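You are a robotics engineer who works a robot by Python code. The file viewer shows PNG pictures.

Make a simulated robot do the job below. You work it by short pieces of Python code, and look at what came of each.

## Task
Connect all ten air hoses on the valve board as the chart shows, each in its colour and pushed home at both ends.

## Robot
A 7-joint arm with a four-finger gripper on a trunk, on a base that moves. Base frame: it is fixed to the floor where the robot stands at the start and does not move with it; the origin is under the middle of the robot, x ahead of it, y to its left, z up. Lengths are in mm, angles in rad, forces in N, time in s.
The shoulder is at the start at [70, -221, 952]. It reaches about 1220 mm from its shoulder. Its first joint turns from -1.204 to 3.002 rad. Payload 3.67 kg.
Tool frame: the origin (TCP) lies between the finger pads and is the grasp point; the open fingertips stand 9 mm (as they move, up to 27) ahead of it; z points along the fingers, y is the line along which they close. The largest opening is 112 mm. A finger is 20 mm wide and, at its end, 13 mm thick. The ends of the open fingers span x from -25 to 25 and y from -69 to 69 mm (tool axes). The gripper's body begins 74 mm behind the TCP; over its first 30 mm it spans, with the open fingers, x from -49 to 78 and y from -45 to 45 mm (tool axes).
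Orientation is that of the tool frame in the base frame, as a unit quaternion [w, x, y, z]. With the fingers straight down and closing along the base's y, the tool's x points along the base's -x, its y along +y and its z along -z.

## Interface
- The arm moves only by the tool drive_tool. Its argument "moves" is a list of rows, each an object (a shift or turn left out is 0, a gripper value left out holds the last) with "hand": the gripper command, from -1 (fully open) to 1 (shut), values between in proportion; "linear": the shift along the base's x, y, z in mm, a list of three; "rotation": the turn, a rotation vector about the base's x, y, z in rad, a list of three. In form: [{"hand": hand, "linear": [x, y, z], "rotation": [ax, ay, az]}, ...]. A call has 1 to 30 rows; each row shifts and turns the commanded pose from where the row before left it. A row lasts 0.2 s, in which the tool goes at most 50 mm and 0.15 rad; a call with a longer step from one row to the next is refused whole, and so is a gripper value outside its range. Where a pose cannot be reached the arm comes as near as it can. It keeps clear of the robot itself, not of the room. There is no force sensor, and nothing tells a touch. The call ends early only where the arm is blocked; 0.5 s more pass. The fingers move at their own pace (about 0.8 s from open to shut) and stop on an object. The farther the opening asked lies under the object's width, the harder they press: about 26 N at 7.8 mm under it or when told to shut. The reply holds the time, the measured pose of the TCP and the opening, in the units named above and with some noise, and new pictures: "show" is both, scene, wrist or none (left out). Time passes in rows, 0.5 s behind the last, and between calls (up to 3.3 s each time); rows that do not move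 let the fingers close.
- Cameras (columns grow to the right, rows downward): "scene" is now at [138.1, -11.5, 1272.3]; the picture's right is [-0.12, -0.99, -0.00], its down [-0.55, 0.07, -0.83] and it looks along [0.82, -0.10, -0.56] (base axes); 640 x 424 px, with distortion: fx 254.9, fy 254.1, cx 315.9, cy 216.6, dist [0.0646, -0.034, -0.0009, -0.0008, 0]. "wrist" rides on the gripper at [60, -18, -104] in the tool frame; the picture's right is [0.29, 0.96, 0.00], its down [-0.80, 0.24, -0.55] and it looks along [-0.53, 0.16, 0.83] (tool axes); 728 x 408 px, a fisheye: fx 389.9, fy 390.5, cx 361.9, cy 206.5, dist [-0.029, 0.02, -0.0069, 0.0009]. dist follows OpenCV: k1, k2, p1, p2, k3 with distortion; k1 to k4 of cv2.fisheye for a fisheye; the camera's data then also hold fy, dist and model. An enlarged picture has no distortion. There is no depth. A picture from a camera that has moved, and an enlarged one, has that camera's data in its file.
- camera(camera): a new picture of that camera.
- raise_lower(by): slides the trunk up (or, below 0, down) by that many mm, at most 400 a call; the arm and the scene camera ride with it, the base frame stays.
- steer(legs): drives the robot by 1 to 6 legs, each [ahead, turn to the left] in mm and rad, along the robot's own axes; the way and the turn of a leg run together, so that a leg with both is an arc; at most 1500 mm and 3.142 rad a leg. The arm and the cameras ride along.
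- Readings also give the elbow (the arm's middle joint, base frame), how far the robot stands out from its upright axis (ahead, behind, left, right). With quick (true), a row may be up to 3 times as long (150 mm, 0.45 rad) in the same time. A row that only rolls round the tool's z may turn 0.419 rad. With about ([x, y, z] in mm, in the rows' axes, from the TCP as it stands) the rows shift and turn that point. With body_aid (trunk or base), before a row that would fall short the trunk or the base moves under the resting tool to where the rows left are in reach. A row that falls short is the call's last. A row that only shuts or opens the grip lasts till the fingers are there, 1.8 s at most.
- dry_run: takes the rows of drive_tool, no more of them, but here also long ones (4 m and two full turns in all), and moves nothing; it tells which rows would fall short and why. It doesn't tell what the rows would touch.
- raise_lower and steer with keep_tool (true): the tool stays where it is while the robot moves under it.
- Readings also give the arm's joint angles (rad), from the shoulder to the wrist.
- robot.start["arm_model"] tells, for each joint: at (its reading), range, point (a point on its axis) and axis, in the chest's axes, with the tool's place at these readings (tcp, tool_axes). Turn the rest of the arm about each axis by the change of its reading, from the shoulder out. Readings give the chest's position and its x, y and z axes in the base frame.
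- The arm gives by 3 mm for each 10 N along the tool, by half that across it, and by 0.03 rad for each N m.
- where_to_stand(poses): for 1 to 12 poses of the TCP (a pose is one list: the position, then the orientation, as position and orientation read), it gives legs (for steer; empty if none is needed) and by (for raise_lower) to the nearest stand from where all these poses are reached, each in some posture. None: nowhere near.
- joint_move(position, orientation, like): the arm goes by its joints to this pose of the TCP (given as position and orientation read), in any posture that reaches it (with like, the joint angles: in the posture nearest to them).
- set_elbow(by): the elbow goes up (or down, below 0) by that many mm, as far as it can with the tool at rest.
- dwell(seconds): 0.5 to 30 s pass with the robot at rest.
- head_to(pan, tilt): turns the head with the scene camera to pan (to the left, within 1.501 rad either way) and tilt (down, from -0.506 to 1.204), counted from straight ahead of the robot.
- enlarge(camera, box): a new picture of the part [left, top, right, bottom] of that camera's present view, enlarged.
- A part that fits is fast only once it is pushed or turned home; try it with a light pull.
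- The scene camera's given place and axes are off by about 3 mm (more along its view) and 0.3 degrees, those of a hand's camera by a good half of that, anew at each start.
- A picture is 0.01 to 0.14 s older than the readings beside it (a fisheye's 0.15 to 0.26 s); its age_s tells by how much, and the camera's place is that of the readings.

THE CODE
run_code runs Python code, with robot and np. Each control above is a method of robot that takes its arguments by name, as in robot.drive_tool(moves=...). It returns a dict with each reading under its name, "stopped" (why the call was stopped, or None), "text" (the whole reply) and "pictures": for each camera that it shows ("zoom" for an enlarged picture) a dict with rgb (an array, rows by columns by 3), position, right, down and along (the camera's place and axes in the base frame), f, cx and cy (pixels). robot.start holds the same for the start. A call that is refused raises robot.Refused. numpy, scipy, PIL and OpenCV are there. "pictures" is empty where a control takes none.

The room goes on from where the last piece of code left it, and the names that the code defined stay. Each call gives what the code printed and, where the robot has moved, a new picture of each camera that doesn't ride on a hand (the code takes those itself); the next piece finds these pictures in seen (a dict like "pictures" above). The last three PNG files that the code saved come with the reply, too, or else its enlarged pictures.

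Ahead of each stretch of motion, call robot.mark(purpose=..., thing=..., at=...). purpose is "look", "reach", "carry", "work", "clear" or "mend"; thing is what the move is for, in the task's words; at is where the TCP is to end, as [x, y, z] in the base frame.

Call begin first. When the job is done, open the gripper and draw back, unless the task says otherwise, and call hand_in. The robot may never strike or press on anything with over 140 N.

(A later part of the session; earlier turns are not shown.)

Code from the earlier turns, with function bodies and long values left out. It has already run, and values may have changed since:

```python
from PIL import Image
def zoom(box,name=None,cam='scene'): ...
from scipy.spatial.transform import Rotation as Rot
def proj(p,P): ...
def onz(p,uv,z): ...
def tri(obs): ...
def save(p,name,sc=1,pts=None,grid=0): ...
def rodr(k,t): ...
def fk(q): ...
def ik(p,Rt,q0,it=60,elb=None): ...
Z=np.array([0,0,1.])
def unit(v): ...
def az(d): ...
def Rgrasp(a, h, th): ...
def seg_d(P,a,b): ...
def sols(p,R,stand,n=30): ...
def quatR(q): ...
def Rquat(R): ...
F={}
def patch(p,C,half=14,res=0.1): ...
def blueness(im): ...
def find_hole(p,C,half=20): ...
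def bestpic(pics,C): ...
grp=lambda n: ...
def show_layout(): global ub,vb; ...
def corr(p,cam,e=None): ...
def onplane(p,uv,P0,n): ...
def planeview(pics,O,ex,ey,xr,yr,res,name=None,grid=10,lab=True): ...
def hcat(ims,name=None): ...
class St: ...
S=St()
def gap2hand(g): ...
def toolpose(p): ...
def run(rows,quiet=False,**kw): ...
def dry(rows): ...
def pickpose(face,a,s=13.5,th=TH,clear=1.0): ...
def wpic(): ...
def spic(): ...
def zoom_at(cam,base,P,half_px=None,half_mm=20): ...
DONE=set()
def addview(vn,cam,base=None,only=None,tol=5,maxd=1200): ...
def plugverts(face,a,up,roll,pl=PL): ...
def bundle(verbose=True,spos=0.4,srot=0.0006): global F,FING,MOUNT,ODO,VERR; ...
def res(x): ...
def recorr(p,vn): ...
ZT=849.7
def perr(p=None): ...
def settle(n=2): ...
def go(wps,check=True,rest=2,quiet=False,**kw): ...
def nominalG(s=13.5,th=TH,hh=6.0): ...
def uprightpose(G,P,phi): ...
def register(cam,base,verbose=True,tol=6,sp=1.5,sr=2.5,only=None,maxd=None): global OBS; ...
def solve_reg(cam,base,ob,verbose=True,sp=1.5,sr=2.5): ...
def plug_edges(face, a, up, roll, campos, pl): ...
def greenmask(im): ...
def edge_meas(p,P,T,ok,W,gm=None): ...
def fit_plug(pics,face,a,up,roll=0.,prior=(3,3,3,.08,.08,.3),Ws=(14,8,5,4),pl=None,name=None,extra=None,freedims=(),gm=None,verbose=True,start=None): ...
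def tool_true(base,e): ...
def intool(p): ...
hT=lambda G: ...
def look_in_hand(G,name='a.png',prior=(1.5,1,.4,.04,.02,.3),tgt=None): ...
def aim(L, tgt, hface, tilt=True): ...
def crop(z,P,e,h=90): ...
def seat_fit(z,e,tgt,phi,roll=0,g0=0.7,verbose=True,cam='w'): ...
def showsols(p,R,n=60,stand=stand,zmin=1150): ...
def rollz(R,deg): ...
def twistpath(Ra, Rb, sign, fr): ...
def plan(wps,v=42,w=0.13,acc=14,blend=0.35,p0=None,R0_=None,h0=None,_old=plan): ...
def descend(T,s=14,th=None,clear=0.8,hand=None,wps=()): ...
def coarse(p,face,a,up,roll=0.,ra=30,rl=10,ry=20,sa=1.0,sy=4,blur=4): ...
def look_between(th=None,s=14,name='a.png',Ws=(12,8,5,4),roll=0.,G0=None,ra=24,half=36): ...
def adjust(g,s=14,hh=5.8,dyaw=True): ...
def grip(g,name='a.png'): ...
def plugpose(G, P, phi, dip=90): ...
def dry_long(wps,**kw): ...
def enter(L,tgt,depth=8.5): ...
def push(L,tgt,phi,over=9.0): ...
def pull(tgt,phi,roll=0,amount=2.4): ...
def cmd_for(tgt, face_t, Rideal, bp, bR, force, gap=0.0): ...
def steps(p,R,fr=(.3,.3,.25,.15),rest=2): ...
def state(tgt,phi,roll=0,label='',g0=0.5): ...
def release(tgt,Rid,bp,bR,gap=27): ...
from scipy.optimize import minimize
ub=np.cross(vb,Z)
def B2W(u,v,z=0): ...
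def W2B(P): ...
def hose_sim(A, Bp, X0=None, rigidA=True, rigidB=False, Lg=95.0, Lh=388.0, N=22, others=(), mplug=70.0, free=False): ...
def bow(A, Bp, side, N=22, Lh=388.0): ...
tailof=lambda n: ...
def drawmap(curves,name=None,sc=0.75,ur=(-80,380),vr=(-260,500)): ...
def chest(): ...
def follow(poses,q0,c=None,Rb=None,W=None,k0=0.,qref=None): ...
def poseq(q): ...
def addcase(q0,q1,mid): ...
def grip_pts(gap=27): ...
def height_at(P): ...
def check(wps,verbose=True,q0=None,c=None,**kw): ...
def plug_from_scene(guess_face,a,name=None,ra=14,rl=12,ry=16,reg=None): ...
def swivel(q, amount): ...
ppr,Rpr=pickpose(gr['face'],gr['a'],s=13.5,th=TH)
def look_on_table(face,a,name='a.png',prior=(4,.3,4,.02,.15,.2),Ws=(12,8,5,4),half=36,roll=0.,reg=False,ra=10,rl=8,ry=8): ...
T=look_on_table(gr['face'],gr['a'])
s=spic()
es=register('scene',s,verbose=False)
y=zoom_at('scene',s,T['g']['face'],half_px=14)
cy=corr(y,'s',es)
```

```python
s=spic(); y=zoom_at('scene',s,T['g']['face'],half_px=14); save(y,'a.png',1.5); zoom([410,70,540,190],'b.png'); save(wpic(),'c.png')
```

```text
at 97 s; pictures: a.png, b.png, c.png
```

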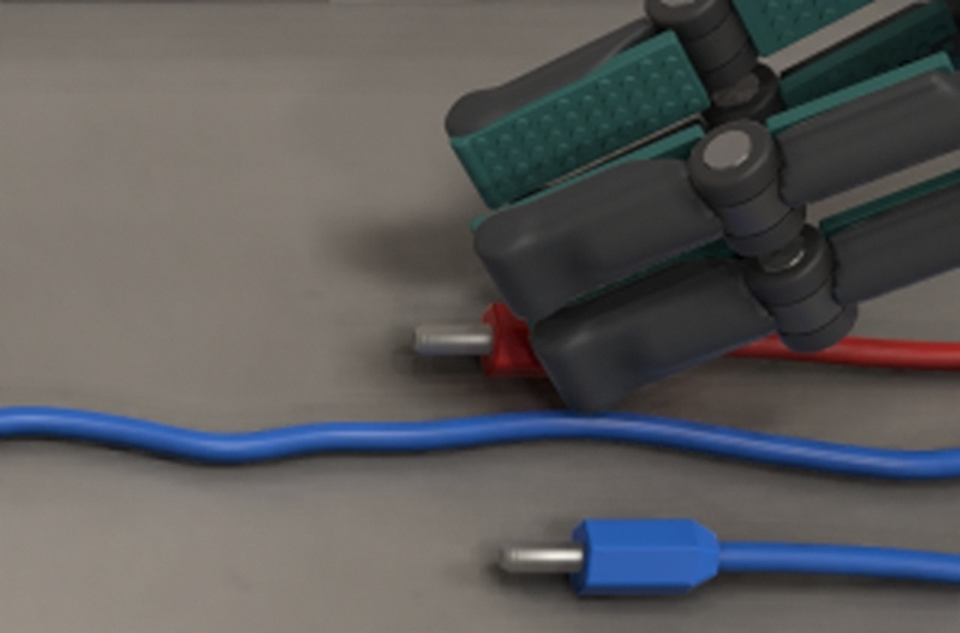

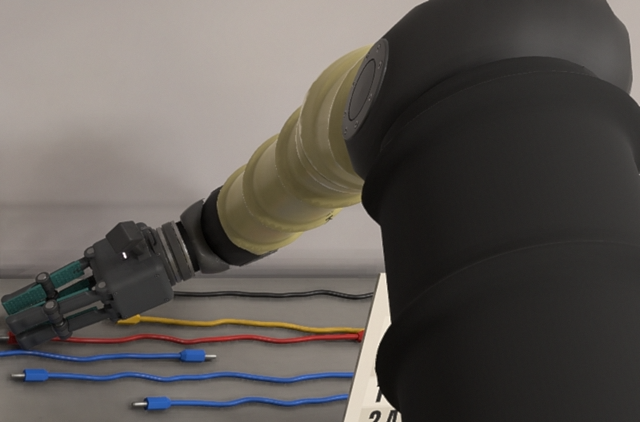

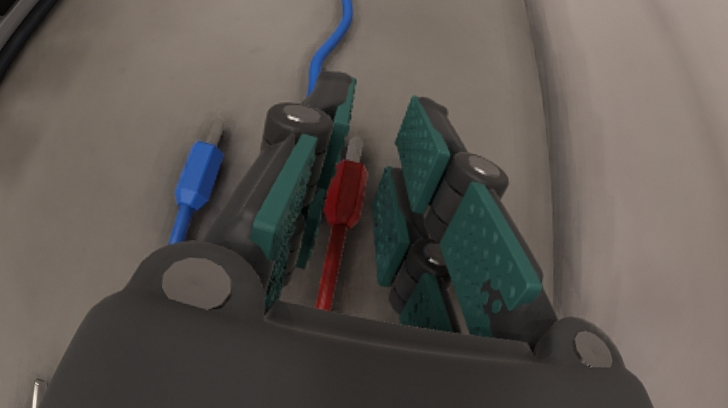

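```python
robot.mark(purpose='mend',thing='red air hose, blue hose under the finger',at=ppr.tolist())
run([{'linear':[0,0,2.0]},{'hand':gap2hand(40)},{},{'linear':[0,0,7.5]},{},{'hand':gap2hand(21)},{},{'linear':[0,0,-4.5]},{'linear':[0,0,-4.2]},{},{}])
g=look_between(s=13.5,ra=6); y=zoom_at('scene',spic(),T['g']['face'],half_px=14); save(y,'b.png')
```

```text
t 100.5 pos [1178.2, 191.7, 887.0] err [-1.29 -0.97 -0.  ] [-3.49 -4.97 -1.26] gap 21.4 q [ 1.72  0.28 -0.11  0.96  1.01 -1.36  0.71] elbow [854.6, 96.3, 1340.0] chest z 1300.7
fit n 150 inl 122 x [ 0.67 -0.29 -0.07] [ 0.8  -0.24  2.  ] {} sd [0.27 0.52 0.08] [0.57 0.17]
s 14.2  axis over C1 5.4  y -0.3  th 55.2  yaw -0.2  C2 under face 14.3  C1 z 850.7
at 100 s; pictures: scene, a.png, b.png
```

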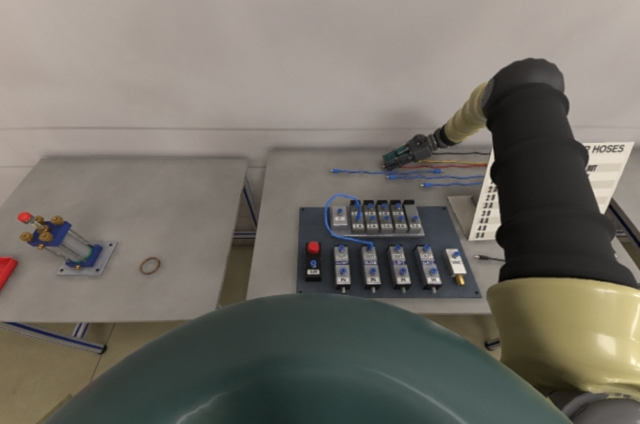

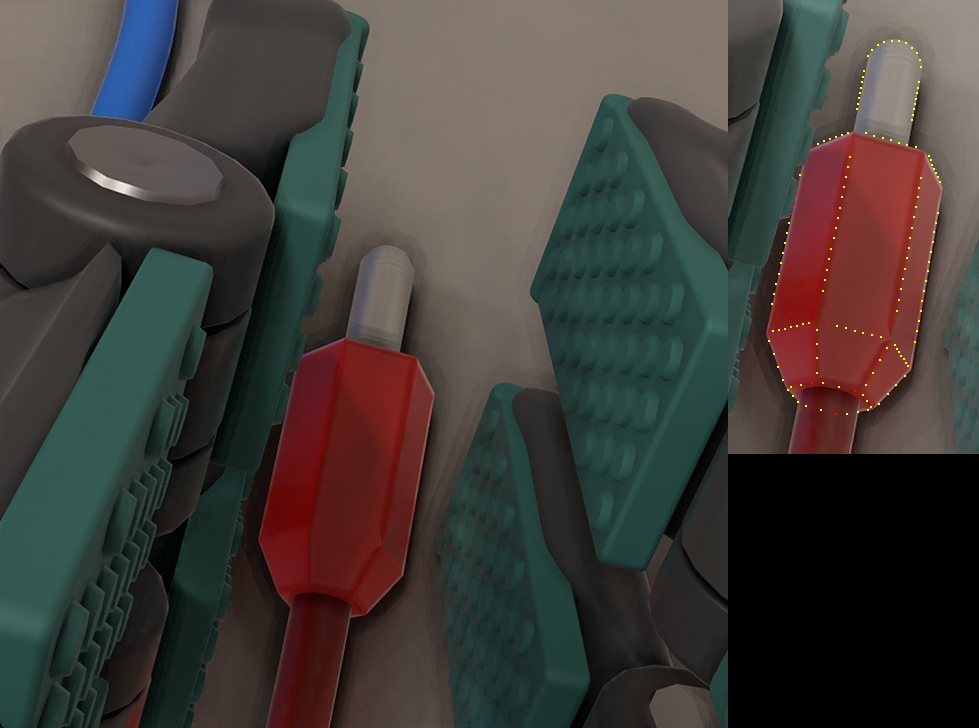

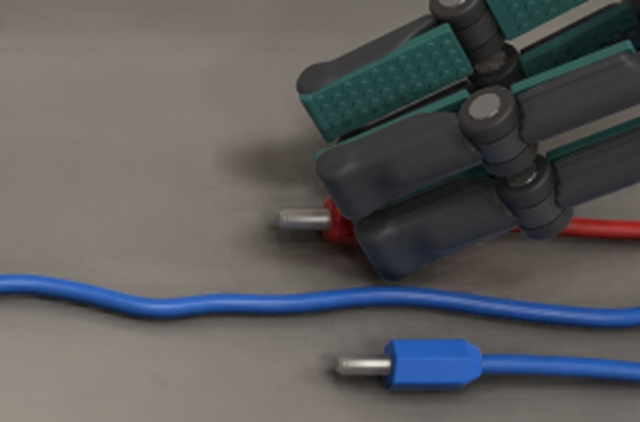

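```python
run([{'linear':[0,0,-0.6]}],quiet=True); G=grip(g)
wl=[plugpose(G,[1182,235,930],97,0),plugpose(G,[1185,300,1160],100,0),plugpose(G,[1165,420,1330],108,0),plugpose(G,[1115,585,1330],120,0)]
check(wl,v=45,acc=12)
robot.mark(purpose='carry',thing='red air hose to AIR or P',at=uprightpose(G,F['AIR'],130)[0].tolist())
go(wl,v=45,acc=12,rest=1)
zoom([230,20,430,230],'b.png');
```

```text
t 101.8 pos [1178.7, 192.6, 887.2] err [-0.79 -0.07  0.8 ] [ 2.74 -3.29 -3.78] gap 15.1 q [ 1.72  0.28 -0.11  0.96  1.01 -1.36  0.71] elbow [855.6, 98.1, 1337.9] chest z 1300.7
fit n 93 inl 84 x [ 0.19 -0.01 -0.05] [-0.02 -0.18 -1.18] {} sd [0.22 0.46 0.09] [0.55 0.2 ]
s 13.9 hh 5.3 y -0.1 th 55.2 C2 under 14.6
rows 19 arm-chart 38 (row 0)  hand-chart 195  max u 590  miss 0.1 joint margins [0.69 0.26 2.42 0.94 1.86 0.37 1.86] min|q6| 1.36 
 height [12, 34, 67, 108, 150, 191, 233, 274, 312, 349, 384, 419, 450, 469, 475, 475, 475, 475, 475] 
 end q [ 2.25 -0.14  0.03  0.98  0.97 -1.64  1.15] elbow [ 758.  308. 1595.]
t 106.3 pos [1126.9, 566.2, 1362.8] err [ 1.04 -0.03  2.32] [ 7.47 -0.46 -3.52] gap 15.1 q [ 2.25 -0.14  0.03  0.97  0.97 -1.64  1.15] elbow [758.8, 305.2, 1591.8] chest z 1301.0
at 107 s; pictures: scene, a.png, b.png
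```

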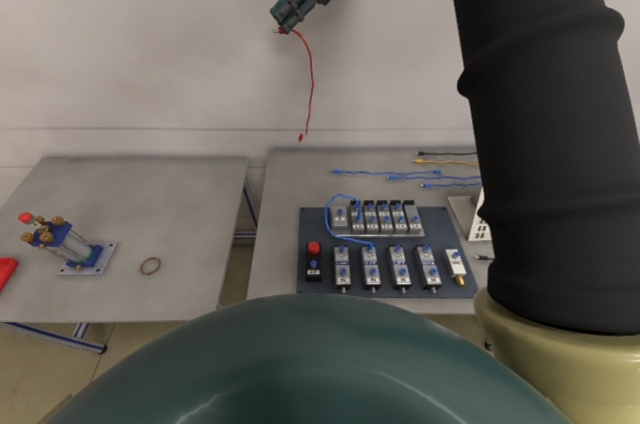

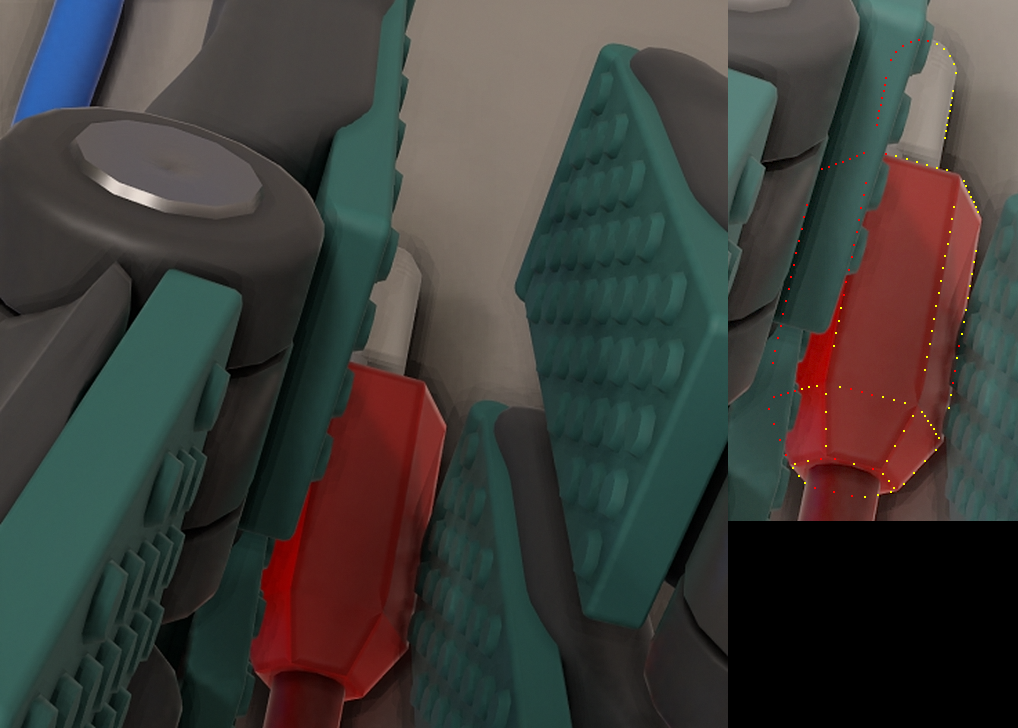

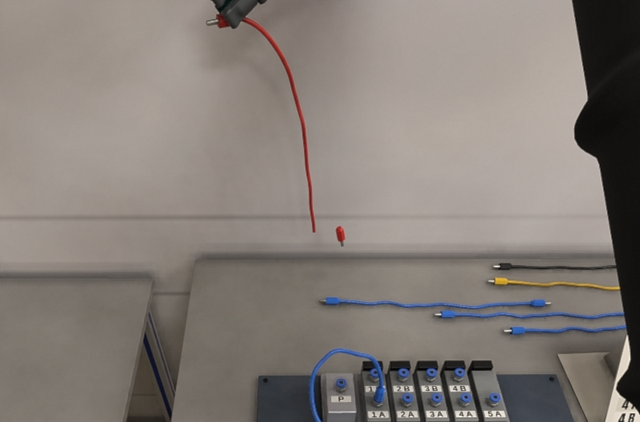

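```python
robot.dwell(seconds=2.0)
ims=[]
for i in range(2):
    ims.append(Image.fromarray(zoom([265,20,365,160])['rgb'])); 
    if i==0: robot.dwell(seconds=0.5)
hcat(ims,'a.png');
```

```text
at 115 s; pictures: scene, a.png
```

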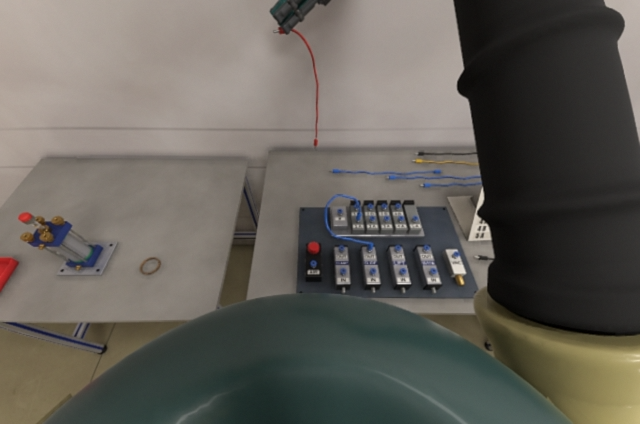

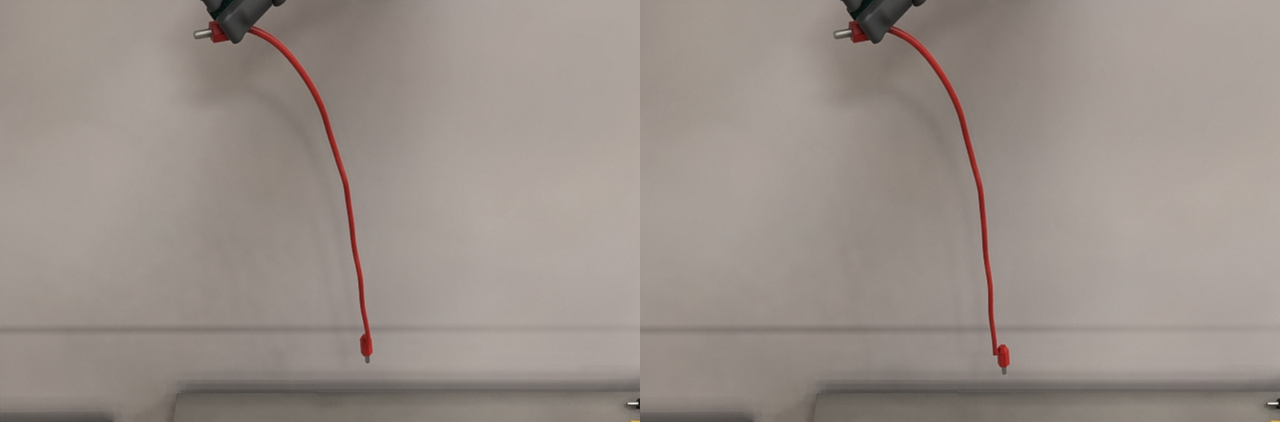

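```python
from scipy.optimize import fsolve
def hang(dip,Lg=118.,mp=25.,Lh=388.,n=60):
    l=Lh/n; th=np.radians(np.linspace(dip,-90,n))
    def E(t):
        T=np.r_[np.radians(dip),t]; d=np.diff(T); k=np.r_[2,np.ones(n-1)]; wgt=(np.arange(n,0,-1)-.5)*l+mp
        g=np.zeros(n+1); g[1:]+=k*d*Lg**3/l; g[:-1]-=k*d*Lg**3/l
        return (.5*(k*d*d).sum()*Lg**3/l+(wgt*l*np.sin(t)).sum())/1e3,(g[1:]+wgt*l*np.cos(t))/1e3
    t=minimize(E,th,jac=True,method='L-BFGS-B',options=dict(maxiter=3000)).x
    return np.c_[np.cumsum(l*np.cos(t)),np.cumsum(l*np.sin(t))]
for Lg in(105,118):
  for dip in(0,45,60,75,90): print(Lg,dip,hang(dip,Lg)[-1]+26*np.array([np.cos(np.radians(dip)),np.sin(np.radians(dip))]))
s=spic(); cs=corr(s,'s'); fb=S.p+S.R@G['face']; q=onplane(cs,(316,140),fb,az(30)); print(q,(q-fb)@az(300),q[2]-fb[2])
```

```text
105 0 [ 114.54 -354.17]
105 45 [ 136.98 -297.38]
105 60 [ 138.46 -278.23]
105 75 [ 137.34 -259.81]
105 90 [ 133.9  -242.47]
118 0 [ 136.4  -346.43]
118 45 [ 167.22 -280.47]
118 60 [ 170.94 -257.54]
118 75 [ 171.72 -234.98]
118 90 [ 169.98 -213.08]
[1166.17  496.37  974.  ] 102.33909978237614 -356.0042019717325
at 119 s; pictures: none, as the robot has not moved
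```

```python
w1_=[plugpose(G,[1088,507,1215],205,60),plugpose(G,[1080,502,1160],207,63),plugpose(G,[1000,456,1125],202,72),plugpose(G,[940,421,1085],196,82),plugpose(G,[893,394,1015],188,90),plugpose(G,F['P']+[0,0,24],186.5,90)]
check(w1_,v=36,w=0.13,acc=10)
robot.mark(purpose='carry',thing='red air hose to P',at=uprightpose(G,F['P'],186.5)[0].tolist())
go(w1_,v=36,w=0.13,acc=10)
L=look_in_hand(G,tgt='P'); zoom([260,130,420,290],'b.png'); save(L['w'],'c.png')
```

```text
rows 28 arm-chart 378 (row 27)  hand-chart 377  max u 591  miss 0.1 joint margins [0.31 0.05 2.25 0.14 1.91 0.34 1.88] min|q6| 0.06 
 height [472, 467, 460, 451, 443, 434, 427, 419, 412, 405, 399, 392, 386, 380, 367, 336, 309, 294, 280, 264, 237, 171, 127, 116, 85, 56, 37, 27] 
 end q [ 2.31 -0.09  0.3   2.36  0.44  0.71 -0.22] elbow [ 741.  291. 1623.]
t 125.4 pos [851.7, 383.1, 965.4] err [-0.13  0.05 -0.16] [-0.08  7.    9.24] gap 15.1 q [ 2.34 -0.2   0.25  2.36  0.34  0.65 -0.04] elbow [719.8, 340.7, 1629.4] chest z 1302.0
reg wrist 6 ['1B', '2A', '2B', '3A', '3B', '4B'] e [-0.82  0.18  0.2  -0.14 -0.17  0.29] rms 0.3
fit n 93 inl 71 x [ 0.18 -0.54 -0.01] [0.14 0.46 1.95] {} sd [0.27 0.56 0.11] [0.57 0.21]
tool-cmd [-1.18  0.86  0.27] [-3.19  5.87  6.42] | tip [881.17 387.65 931.58] tilt [-0.53  0.25] th 55.1
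tip - hole [-0.94  1.17 11.71] face above collar 23.91
at 126 s; pictures: scene, a.png, b.png, c.png
```

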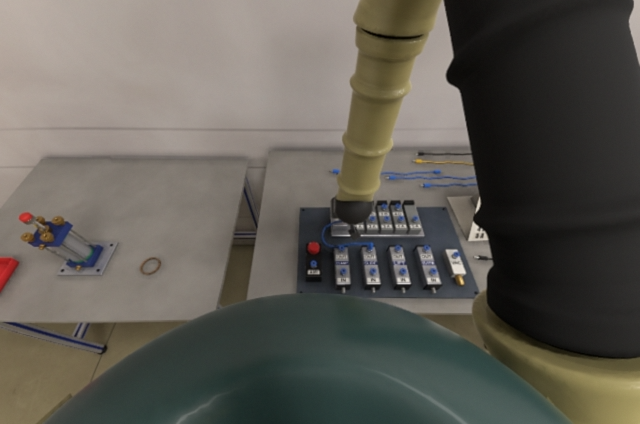

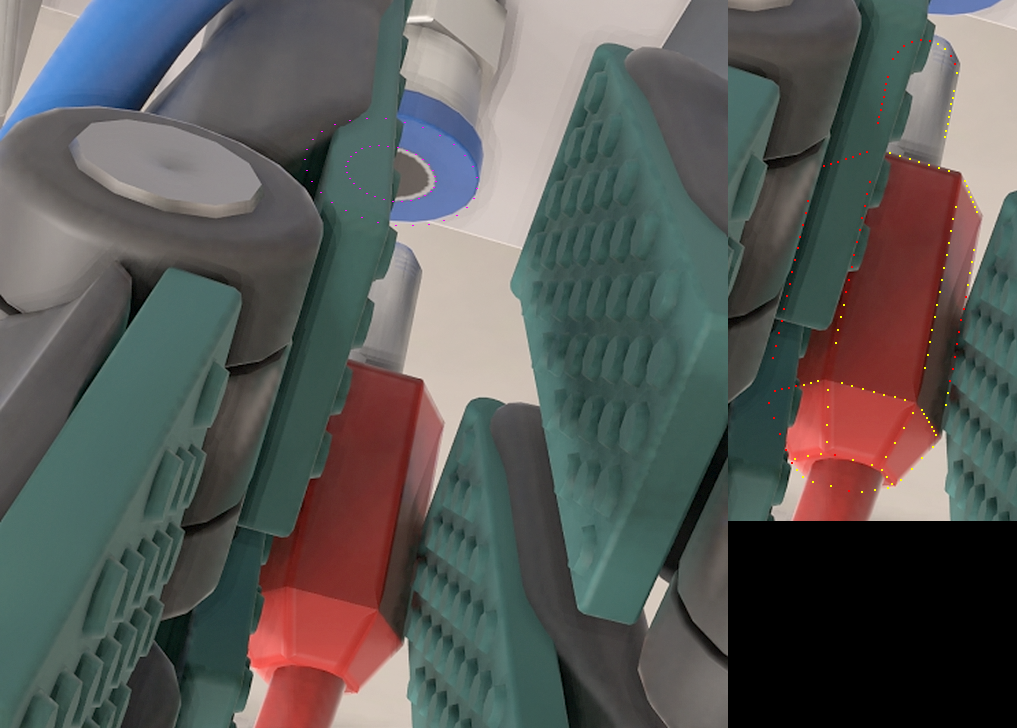

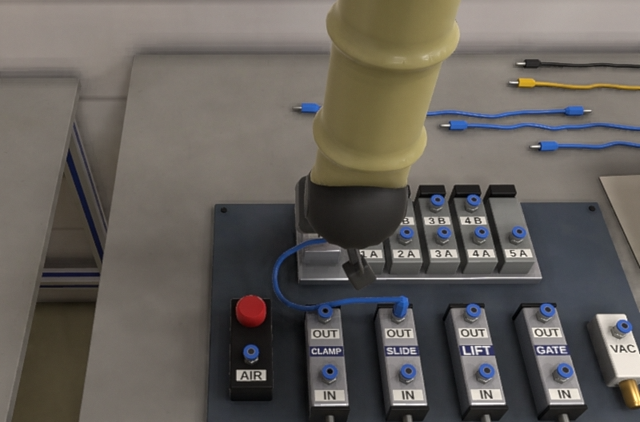

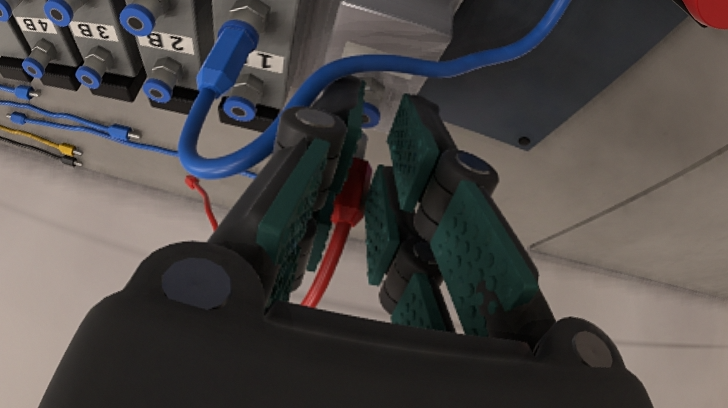

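```python
print('free end',onz(corr(L['w'],'w',L['e']),(191,181),ZT+6))
G=dict(L['g']); robot.mark(purpose='work',thing='push red air hose into P',at=aim(L,'P',0)[0].tolist())
enter(L,'P'); L=look_in_hand(G,tgt='P'); save(L['w'],'b.png')
```

```text
free end [1198.84  269.59  855.7 ]
t 127.1 pos [852.3, 382.8, 951.4] err [-0.47  0.93  1.25] [-2.93  0.52  6.14] gap 15.1 q [ 2.3  -0.2   0.24  2.35  0.33  0.68 -0.04] elbow [729.0, 344.9, 1615.8] chest z 1302.0
reg wrist 6 ['1B', '2A', '2B', '3A', '3B', '4B'] e [-0.56  1.49  0.6   0.57 -0.71 -0.21] rms 0.25
fit n 93 inl 66 x [-0.11 -0.04 -0.  ] [-0.9  -0.05 -0.28] {} sd [0.3  0.59 0.11] [0.6  0.23]
tool-cmd [-1.16  0.93  1.88] [-4.48 -1.08  5.07] | tip [882.76 386.49 918.1 ] tilt [0.76 0.24] th 56.0
tip - hole [ 0.65  0.01 -1.77] face above collar 10.42
at 127 s; pictures: scene, a.png, b.png
```

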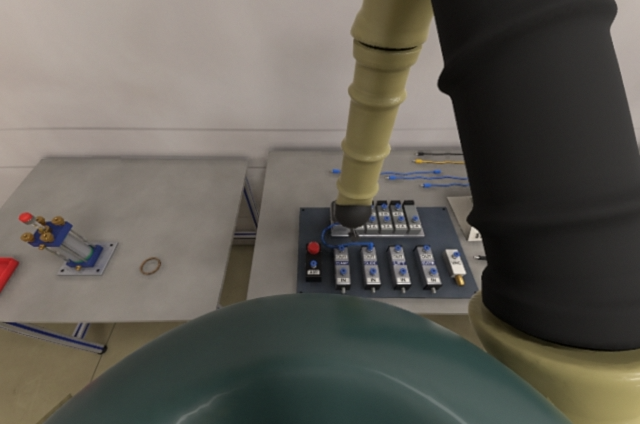

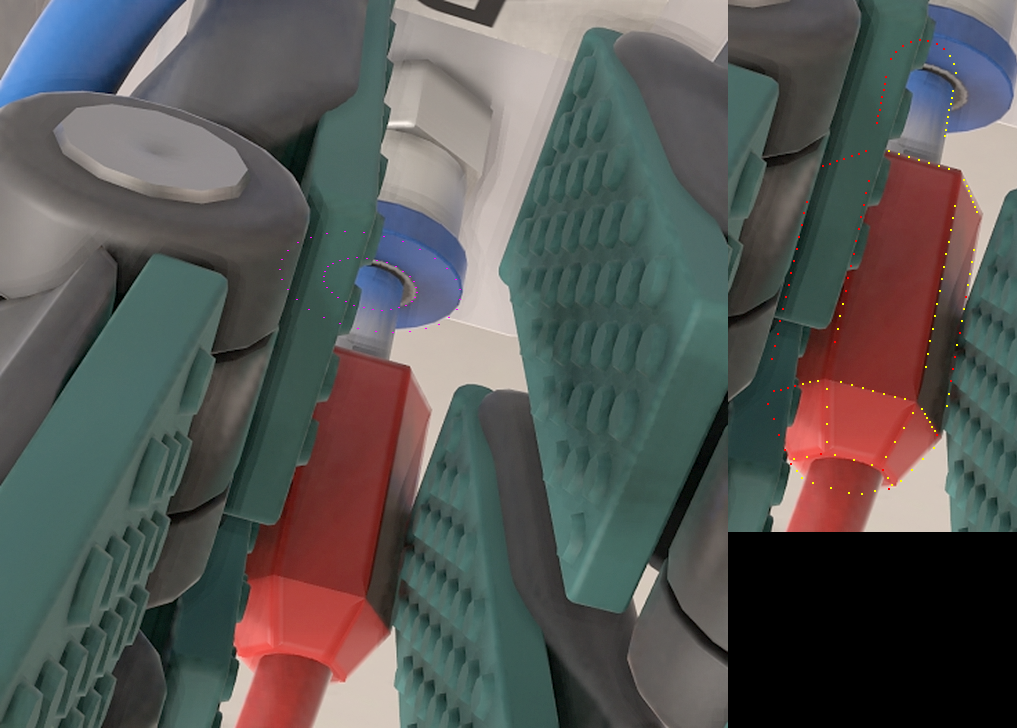

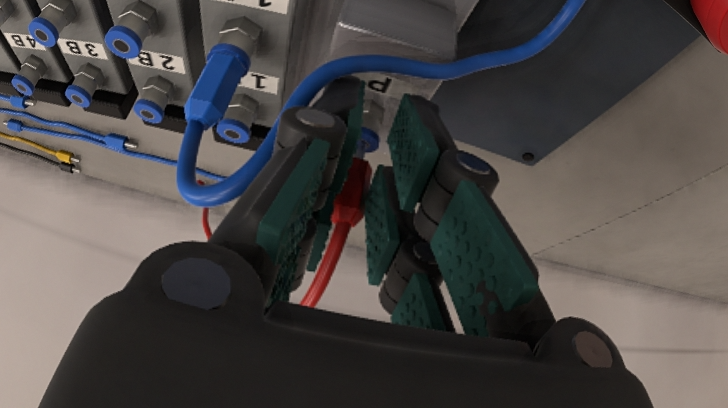

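```python
def home(L,tgt,phi,force=27,gap=25,bias=None,rel=True):
    hf=(L['tp']+L['tR']@L['g']['face'])[2]-F[tgt][2]
    S.face_t=L['tR'].T@(F[tgt]+[0,0,hf]-L['tp']); zt=L['tR'][:,2]
    # take about 4 N of sliding friction out of the present offsets
    f=-Z*4; dp=0.15*f+0.15*zt*(zt@f); dr=0.03*np.cross(L['tR']@S.face_t,f)/1000
    bp=L['tp']-S.p+dp; Rid=Rot.from_rotvec(dr).as_matrix()@L['tR']; bR=Rid@S.R.T; S.ins=(tgt,Rid,bp,bR,phi,L['g']['roll'])
    p0,R0_=cmd_for(tgt,S.face_t,Rid,bp,bR,9); rows=steps(p0,R0_,fr=(.35,.35,.3),rest=0)
    p1,R1_=cmd_for(tgt,S.face_t,Rid,bp,bR,force); d=p1-p0; rv=Rot.from_matrix(R1_@R0_.T).as_rotvec()
    rows+=[{'linear':(d*k).tolist(),'rotation':(rv*k).tolist()} for k in(.6,.4)]+[{},{}]
    run(rows); return state(tgt,phi,L['g']['roll'],'push')
def letgo(gap=25):
    tgt,Rid,bp,bR,phi,roll=S.ins; p,R=cmd_for(tgt,S.face_t,Rid,bp,bR,4)
    run(steps(p,R,fr=(.6,.4),rest=0)+[{'hand':gap2hand(gap)},{}]); DONE.add(tgt)
    return state(tgt,phi,roll,'released')
i1=home(L,'P',186.5)
if S.gap<0.45:
    robot.mark(purpose='clear',thing='red air hose in P',at=(S.p-S.R[:,2]*60).tolist()); i2=letgo(); hcat([i1,i2,Image.fromarray(wpic()['rgb'])],'a.png')
else: i1.save('a.png')
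```

```text
t 128.6 pos [853.4, 381.7, 940.9] err [-1.05 -0.37  6.85] [ -0.32 -26.66   8.16] gap 15.1 q [ 2.27 -0.2   0.23  2.34  0.32  0.7  -0.04] elbow [740.6, 347.1, 1604.7] chest z 1301.4
push gap -0.57 inl 71 tool-cmd [-3.05  0.6   6.59] rot [ -1.27 -26.63   8.8 ] face in tool [-13.24  -0.06  35.22]
t 129.8 pos [851.0, 381.9, 940.8] err [-1.58 -0.08  1.33] [2.74 3.47 1.62] gap 24.4 q [ 2.27 -0.2   0.24  2.34  0.32  0.7  -0.03] elbow [741.6, 344.0, 1603.0] chest z 1302.8
released gap -0.46 inl 119 tool-cmd [-2.28  1.13  0.67] rot [ 2.29 -1.11  3.05] face in tool [-14.64  -0.5   35.3 ]
at 130 s; pictures: scene, a.png
```

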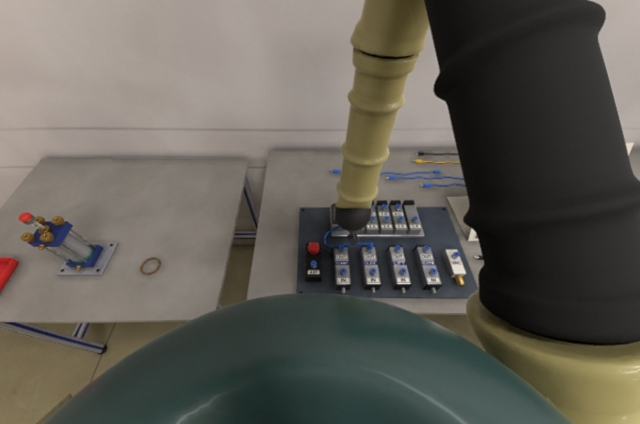

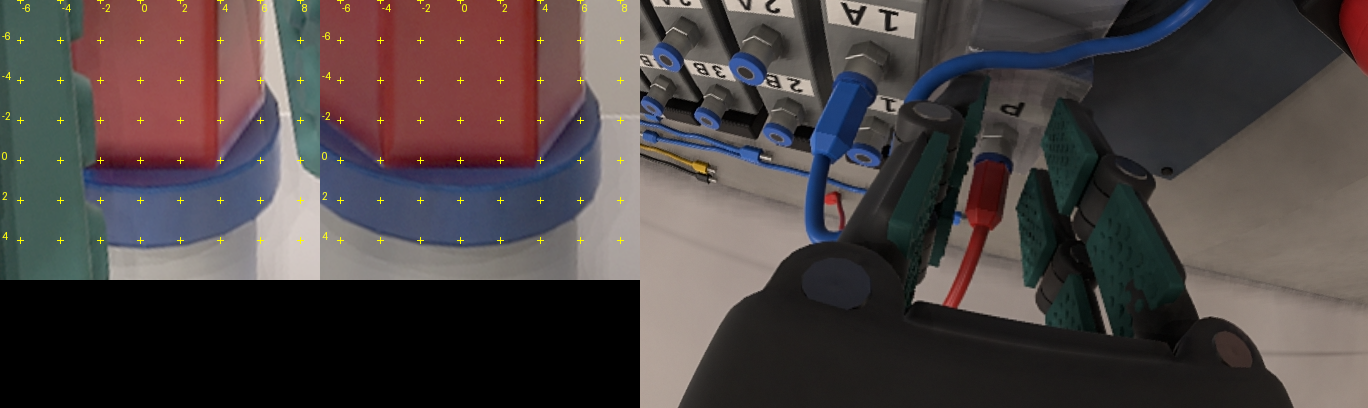

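```python
w=wpic(); e=register('wrist',w); z=zoom([165,175,235,245],None,'wrist'); cz=corr(z,'w',e); save(z,'a.png')
s=spic(); es=register('scene',s); y=zoom([340,140,420,193],'b.png'); cy=corr(y,'s',es); print(proj(cy,[1200,270,856]))
```

```text
reg wrist 5 ['1B', '2A', '2B', '3A', '3B'] e [-0.44  0.98 -0.29 -0.21 -1.43 -0.36] rms 0.32
reg scene 15  e [ 0.7   1.22 -0.43 -0.4   0.84 -0.43] rms 0.52
[247.27 174.64]
at 130 s; pictures: a.png, b.png
```

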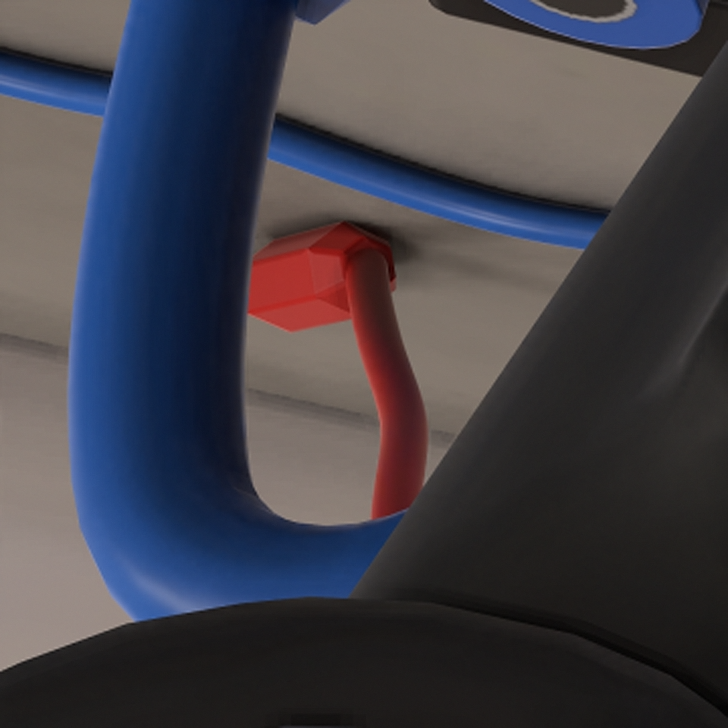

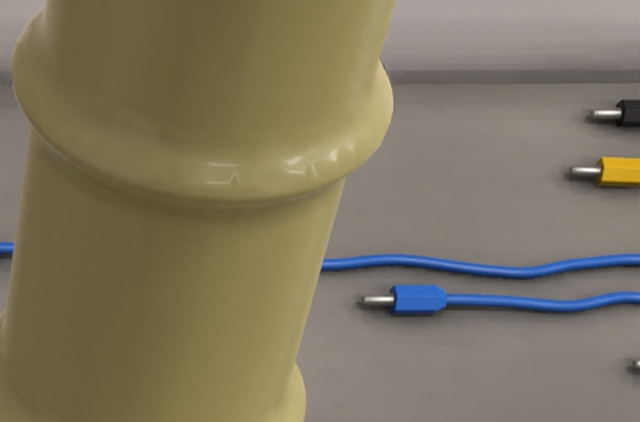

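```python
tl=onz(cz,(367,268),ZT+6.5); print(tl)
best=None
for A_ in(-35,-45,-55,-65):
    gq=fit_plug([cz],tl+az(A_)*26,az(A_),Z,name='',prior=(8,.3,8,.02,.2,.2),Ws=(20,12,7,4),verbose=False)
    print(A_,gq['inl'],gq['face'],np.degrees(np.arctan2(gq['a'][1],gq['a'][0])))
    if best is None or gq['inl']>best['inl']: best=gq; S.fitims[0].save('a.png')
gq=best; TH=54
pp,Rp=pickpose(gq['face'],gq['a'],s=14,th=TH); A_=np.degrees(np.arctan2(gq['a'][1],gq['a'][0]))
wps=[(S.p-S.R[:,2]*45,None),([900,400,1095],twistpath(S.R,Rp,1,.33)),([1080,340,1050],twistpath(S.R,Rp,1,.72)),(pp+[0,0,55],Rp)]
Gn=nominalG(14,TH,6)
wA=[plugpose(Gn,gq['face']+[-20,20,45],A_+5,20),plugpose(Gn,[1080,430,1000],25,80),plugpose(Gn,[930,570,1010],95),plugpose(Gn,[760,545,990],140),plugpose(Gn,F['AIR']+[0,0,24],150)]
qs=check(wps+[(pp,)],v=45,w=0.145,acc=15); qs=check(wps+[(pp,)]+wA,v=45,w=0.145,acc=15)
```

```text
[1171.86  287.91  856.2 ]
-35 135 [1191.39  274.89  856.02] -31.0213948183192
-45 92 [1192.07  270.86  856.52] -41.79154680609046
-55 87 [1186.83  266.94  856.55] -54.020775662351596
-65 68 [1182.41  264.96  856.19] -63.12383411781871
rows 30 arm-chart 218 (row 29)  hand-chart 314  max u 527  miss 0.1 joint margins [0.47 0.2  1.92 0.1  1.85 0.82 0.65] min|q6| 0.68 
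 height [41, 64, 80, 51, 66, 91, 105, 118, 128, 136, 141, 174, 174, 193, 191, 179, 178, 172, 166, 157, 147, 135, 122, 108, 94, 80, 66, 44, 16, 1] 
 end q [1.77 0.32 0.64 1.58 0.79 1.18 2.35] elbow [ 852.   99. 1372.]
rows 59 arm-chart 219 (row 28)  hand-chart 314  max u 546  miss 0.1 joint margins [0.47 0.2  1.5  0.1  0.79 0.29 0.67] min|q6| 0.68 
 height [42, 64, 80, 51, 66, 92, 105, 118, 129, 137, 142, 174, 173, 193, 190, 178, 178, 172, 165, 157, 146, 134, 121, 107, 93, 79, 65, 41, 7, 22, 41, 55, 66, 76, 88, 100, 110, 117, 124, 130, 135, 139, 141, 142, 142, 143, 143, 144, 143, 142, 139, 136, 132, 128, 121, 108, 73, 32, 56] 
 end q [ 1.9  -0.05  0.93  2.4   1.25  1.52 -0.06] elbow [ 833.  296. 1447.]
at 130 s; pictures: a.png
```

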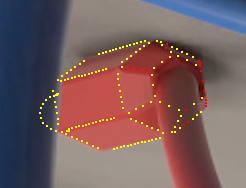

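```python
wps=[(S.p-S.R[:,2]*42,None),([838,385,1055],twistpath(S.R,Rp,1,.13)),([930,385,1105],twistpath(S.R,Rp,1,.42)),([1090,335,1045],twistpath(S.R,Rp,1,.78)),(pp+[0,0,55],Rp)]
robot.mark(purpose='reach',thing='free end of the red air hose',at=pp.tolist())
go(wps,v=46,w=0.148,acc=16,rest=1)
T=look_on_table(gq['face'],gq['a'],ra=14,rl=10,ry=12); zoom([280,130,440,290],'b.png');
```

```text
t 136.0 pos [1173.9, 286.5, 942.1] err [0.49 0.8  0.42] [-3.05  3.96  0.65] gap 24.8 q [1.86 0.33 0.63 1.63 0.85 1.18 2.32] elbow [845.1, 92.3, 1416.3] chest z 1302.9
fit n 149 inl 136 x [-0.04 -0.11  0.29] [ 0.48  1.99 -0.96] {} sd [0.11 0.28 0.06] [0.46 0.2 ]
face [1191.54  275.22  855.99] az -33.0 dip 0.5 tool-cmd [-0.57  3.14 -0.44] [-4.42  3.73  0.29]
at 136 s; pictures: scene, a.png, b.png
```

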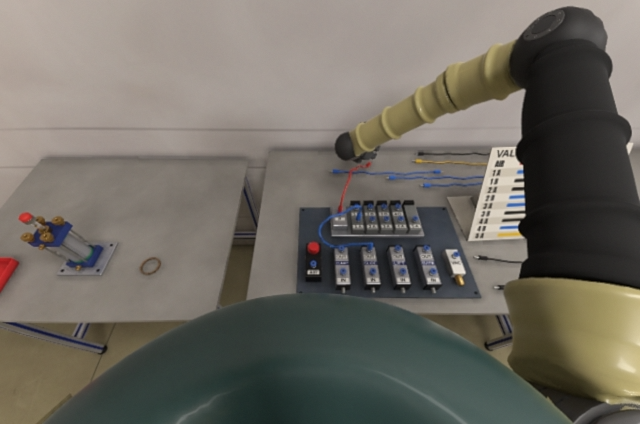

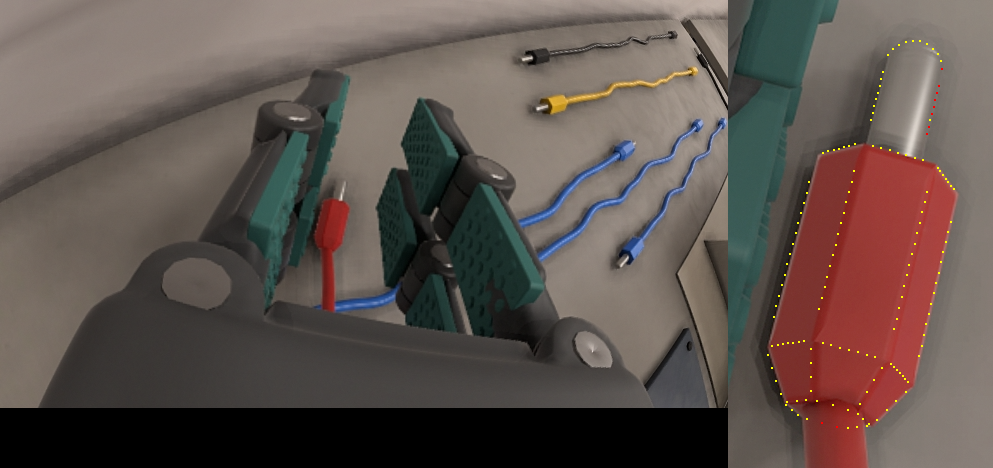

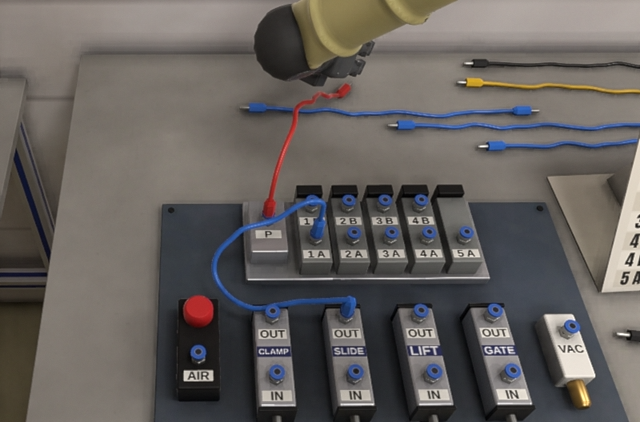

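```python
descend(T,s=14-7,clear=1.5); g=look_between(s=14,ra=18)
```

```text
t 137.4 pos [1179.6, 279.7, 889.7] err [-0.78 -0.    2.09] [-7.59  3.06  1.46] gap 24.8 q [1.78 0.3  0.61 1.55 0.83 1.17 2.37] elbow [853.7, 105.2, 1379.7] chest z 1303.8
fit n 132 inl 119 x [ 1.31 -2.36  0.39] [-0.49 -0.06 -0.83] {} sd [0.34 0.62 0.04] [0.52 0.16]
s 21.0  axis over C1 3.4  y -3.4  th 54.5  yaw 11.9  C2 under face 8.2  C1 z 853.8
at 137 s; pictures: scene, a.png
```

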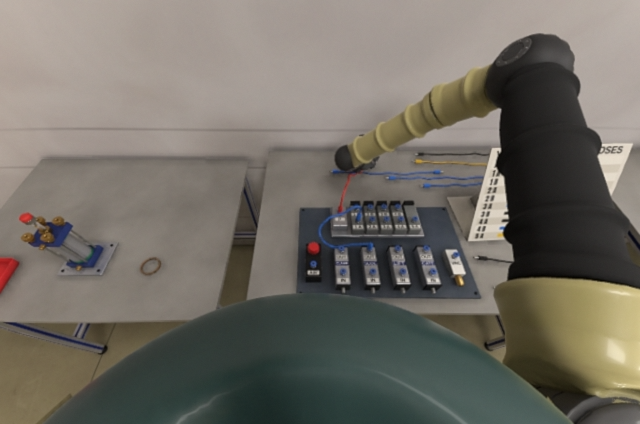

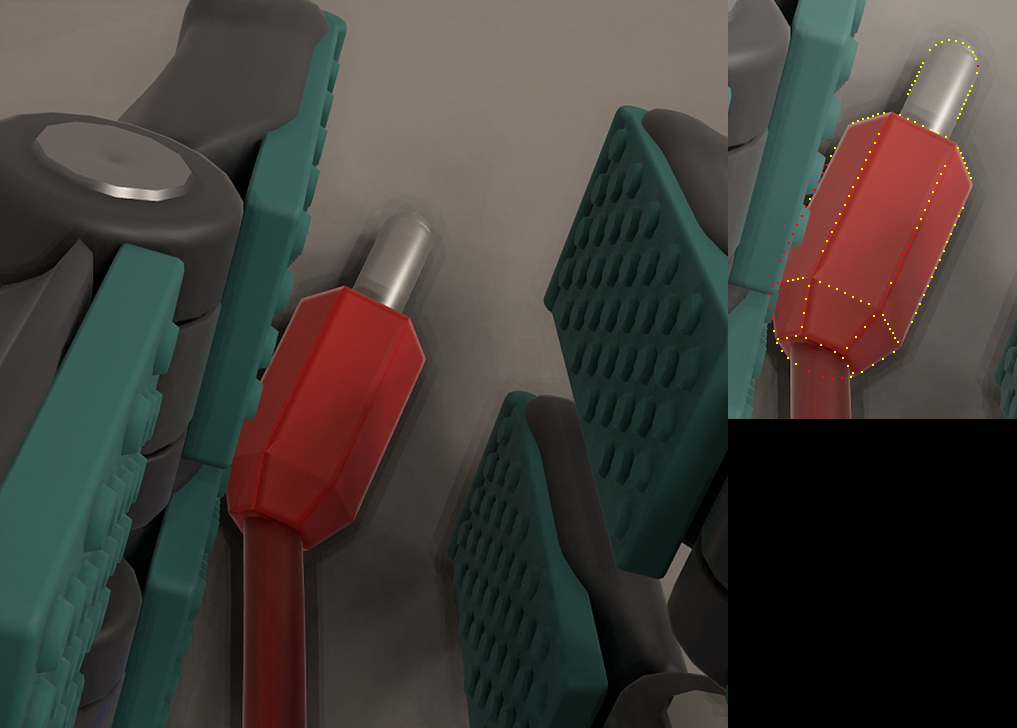

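```python
def adjust(g,s=14,hh=6.0,kyaw=0.7):
    tR=g['tR']; a_=tR@unit(g['a']*[1,0,1]); h=tR@unit(hT(g)); y=tR[:,1]
    d=a_*(g['s']-s)+h*(g['hh']-hh)+y*g['y']; ab=tR@g['a']; ang=np.cross(a_,ab)[2]*kyaw if abs(g['a'][1])>0.06 else 0
    mid=tR@(g['face']-10*g['a'])-d; Rz=rodr(Z,ang)
    go([(S.p+d+mid-Rz@mid,Rz@S.R)],v=10,w=0.06,acc=6)
adjust(g,s=13.5); g=look_between(s=14,ra=10)
```

```text
t 138.7 pos [1188.9, 279.3, 887.0] err [-0.47 -0.42  2.03] [ 0.02  1.81 -3.62] gap 24.8 q [1.74 0.27 0.64 1.46 0.95 1.24 2.37] elbow [857.7, 126.6, 1362.5] chest z 1303.9
fit n 154 inl 130 x [-0.45  0.39  0.35] [-0.25 -0.47  1.52] {} sd [0.26 0.51 0.07] [0.55 0.17]
s 14.5  axis over C1 6.1  y 0.8  th 54.2  yaw 3.5  C2 under face 14.6  C1 z 849.8
at 139 s; pictures: scene, a.png
```

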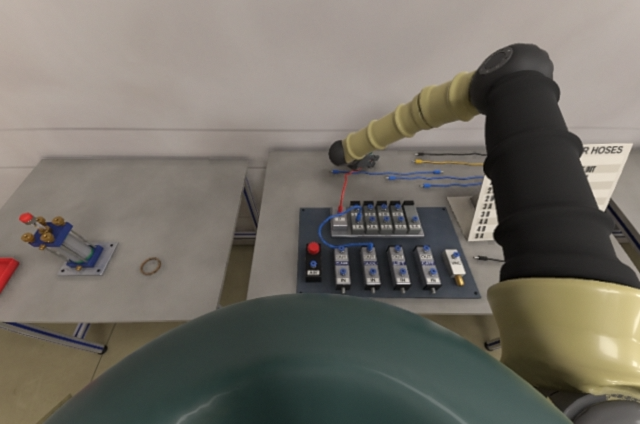

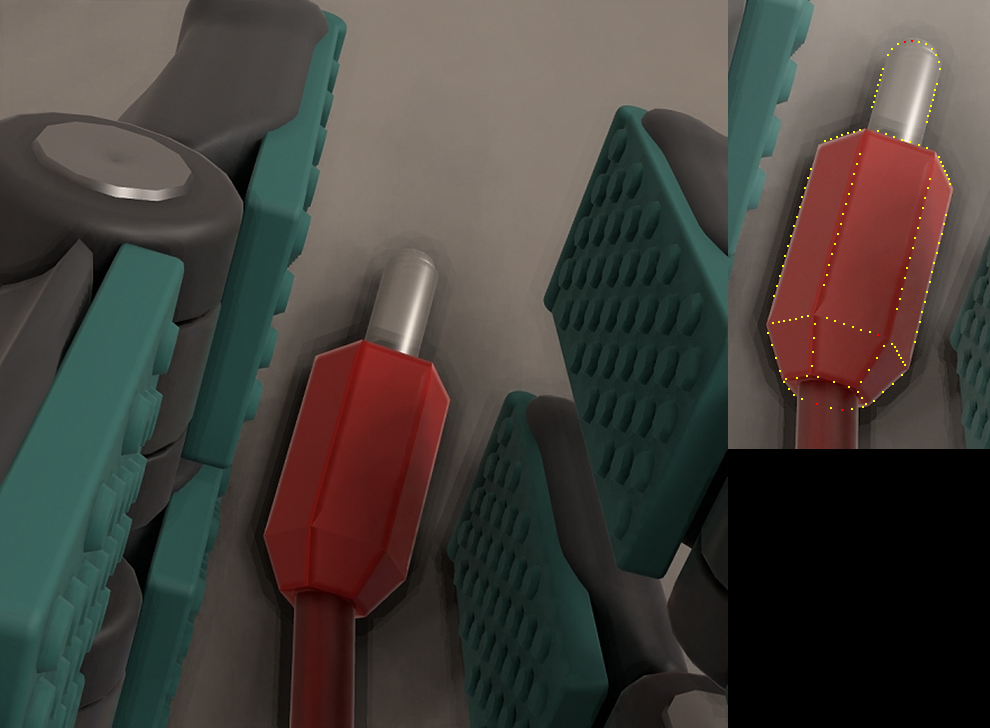

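```python
G=grip(g,name='d.png'); fb=S.p+S.R@G['face']; A_=np.degrees(np.arctan2(*(S.R@G['a'])[1::-1]))
wA=[plugpose(G,fb+[-20,20,45],A_+5,20),plugpose(G,[1080,430,1000],25,80),plugpose(G,[930,570,1010],95),plugpose(G,[770,545,995],138),plugpose(G,F['AIR']+[0,10,55],148),plugpose(G,F['AIR']+[0,0,24],148)]
check(wA,v=44,w=0.148,acc=14)
robot.mark(purpose='carry',thing='red air hose to AIR',at=uprightpose(G,F['AIR'],148)[0].tolist())
go(wA,v=44,w=0.148,acc=14)
L=look_in_hand(G,tgt='AIR'); zoom([260,130,420,290],'b.png'); save(L['w'],'c.png')
```

```text
t 139.5 pos [1188.9, 279.1, 886.8] err [-0.47 -0.62  1.83] [ 0.02  1.81 -3.62] gap 15.0 q [1.74 0.27 0.64 1.46 0.95 1.24 2.37] elbow [856.8, 127.0, 1361.3] chest z 1303.8
fit n 97 inl 75 x [0.18 0.13 0.03] [0.14 1.33 0.39] {} sd [0.22 0.46 0.09] [0.51 0.2 ]
s 14.7 hh 6.2 y 0.3 th 54.1 C2 under 14.6
rows 32 arm-chart 225 (row 2)  hand-chart 323  max u 551  miss 0.1 joint margins [1.07 0.38 1.47 0.13 0.81 0.26 0.67] min|q6| 1.04 
 height [5, 18, 37, 53, 63, 73, 83, 94, 106, 113, 120, 127, 133, 137, 140, 142, 143, 143, 144, 144, 145, 144, 142, 140, 137, 134, 130, 124, 102, 71, 52, 56] 
 end q [ 1.85 -0.02  0.96  2.38  1.28  1.57 -0.08] elbow [ 840.  282. 1429.]
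t 146.9 pos [659.0, 467.3, 960.6] err [-3.13 -1.43 -1.09] [1.41 0.37 6.25] gap 15.0 q [ 1.86 -0.03  0.96  2.39  1.28  1.57 -0.07] elbow [839.7, 289.2, 1431.6] chest z 1304.0
reg wrist 2 ['CLAMP IN', 'SLIDE IN'] e [ 0.65  0.8  -0.17 -0.45  0.76 -0.55] rms 0.09
fit n 99 inl 72 x [ 0.3   0.03 -0.07] [ 1.82 -0.01  1.55] {} sd [0.25 0.55 0.1 ] [0.46 0.19]
tool-cmd [-3.69  0.42  0.48] [0.96 0.4  7.53] | tip [682.97 453.73 927.93] tilt [-1.58  1.  ] th 52.3
tip - hole [-4.25  0.96 11.97] face above collar 24.16
at 147 s; pictures: scene, a.png, b.png, c.png
```

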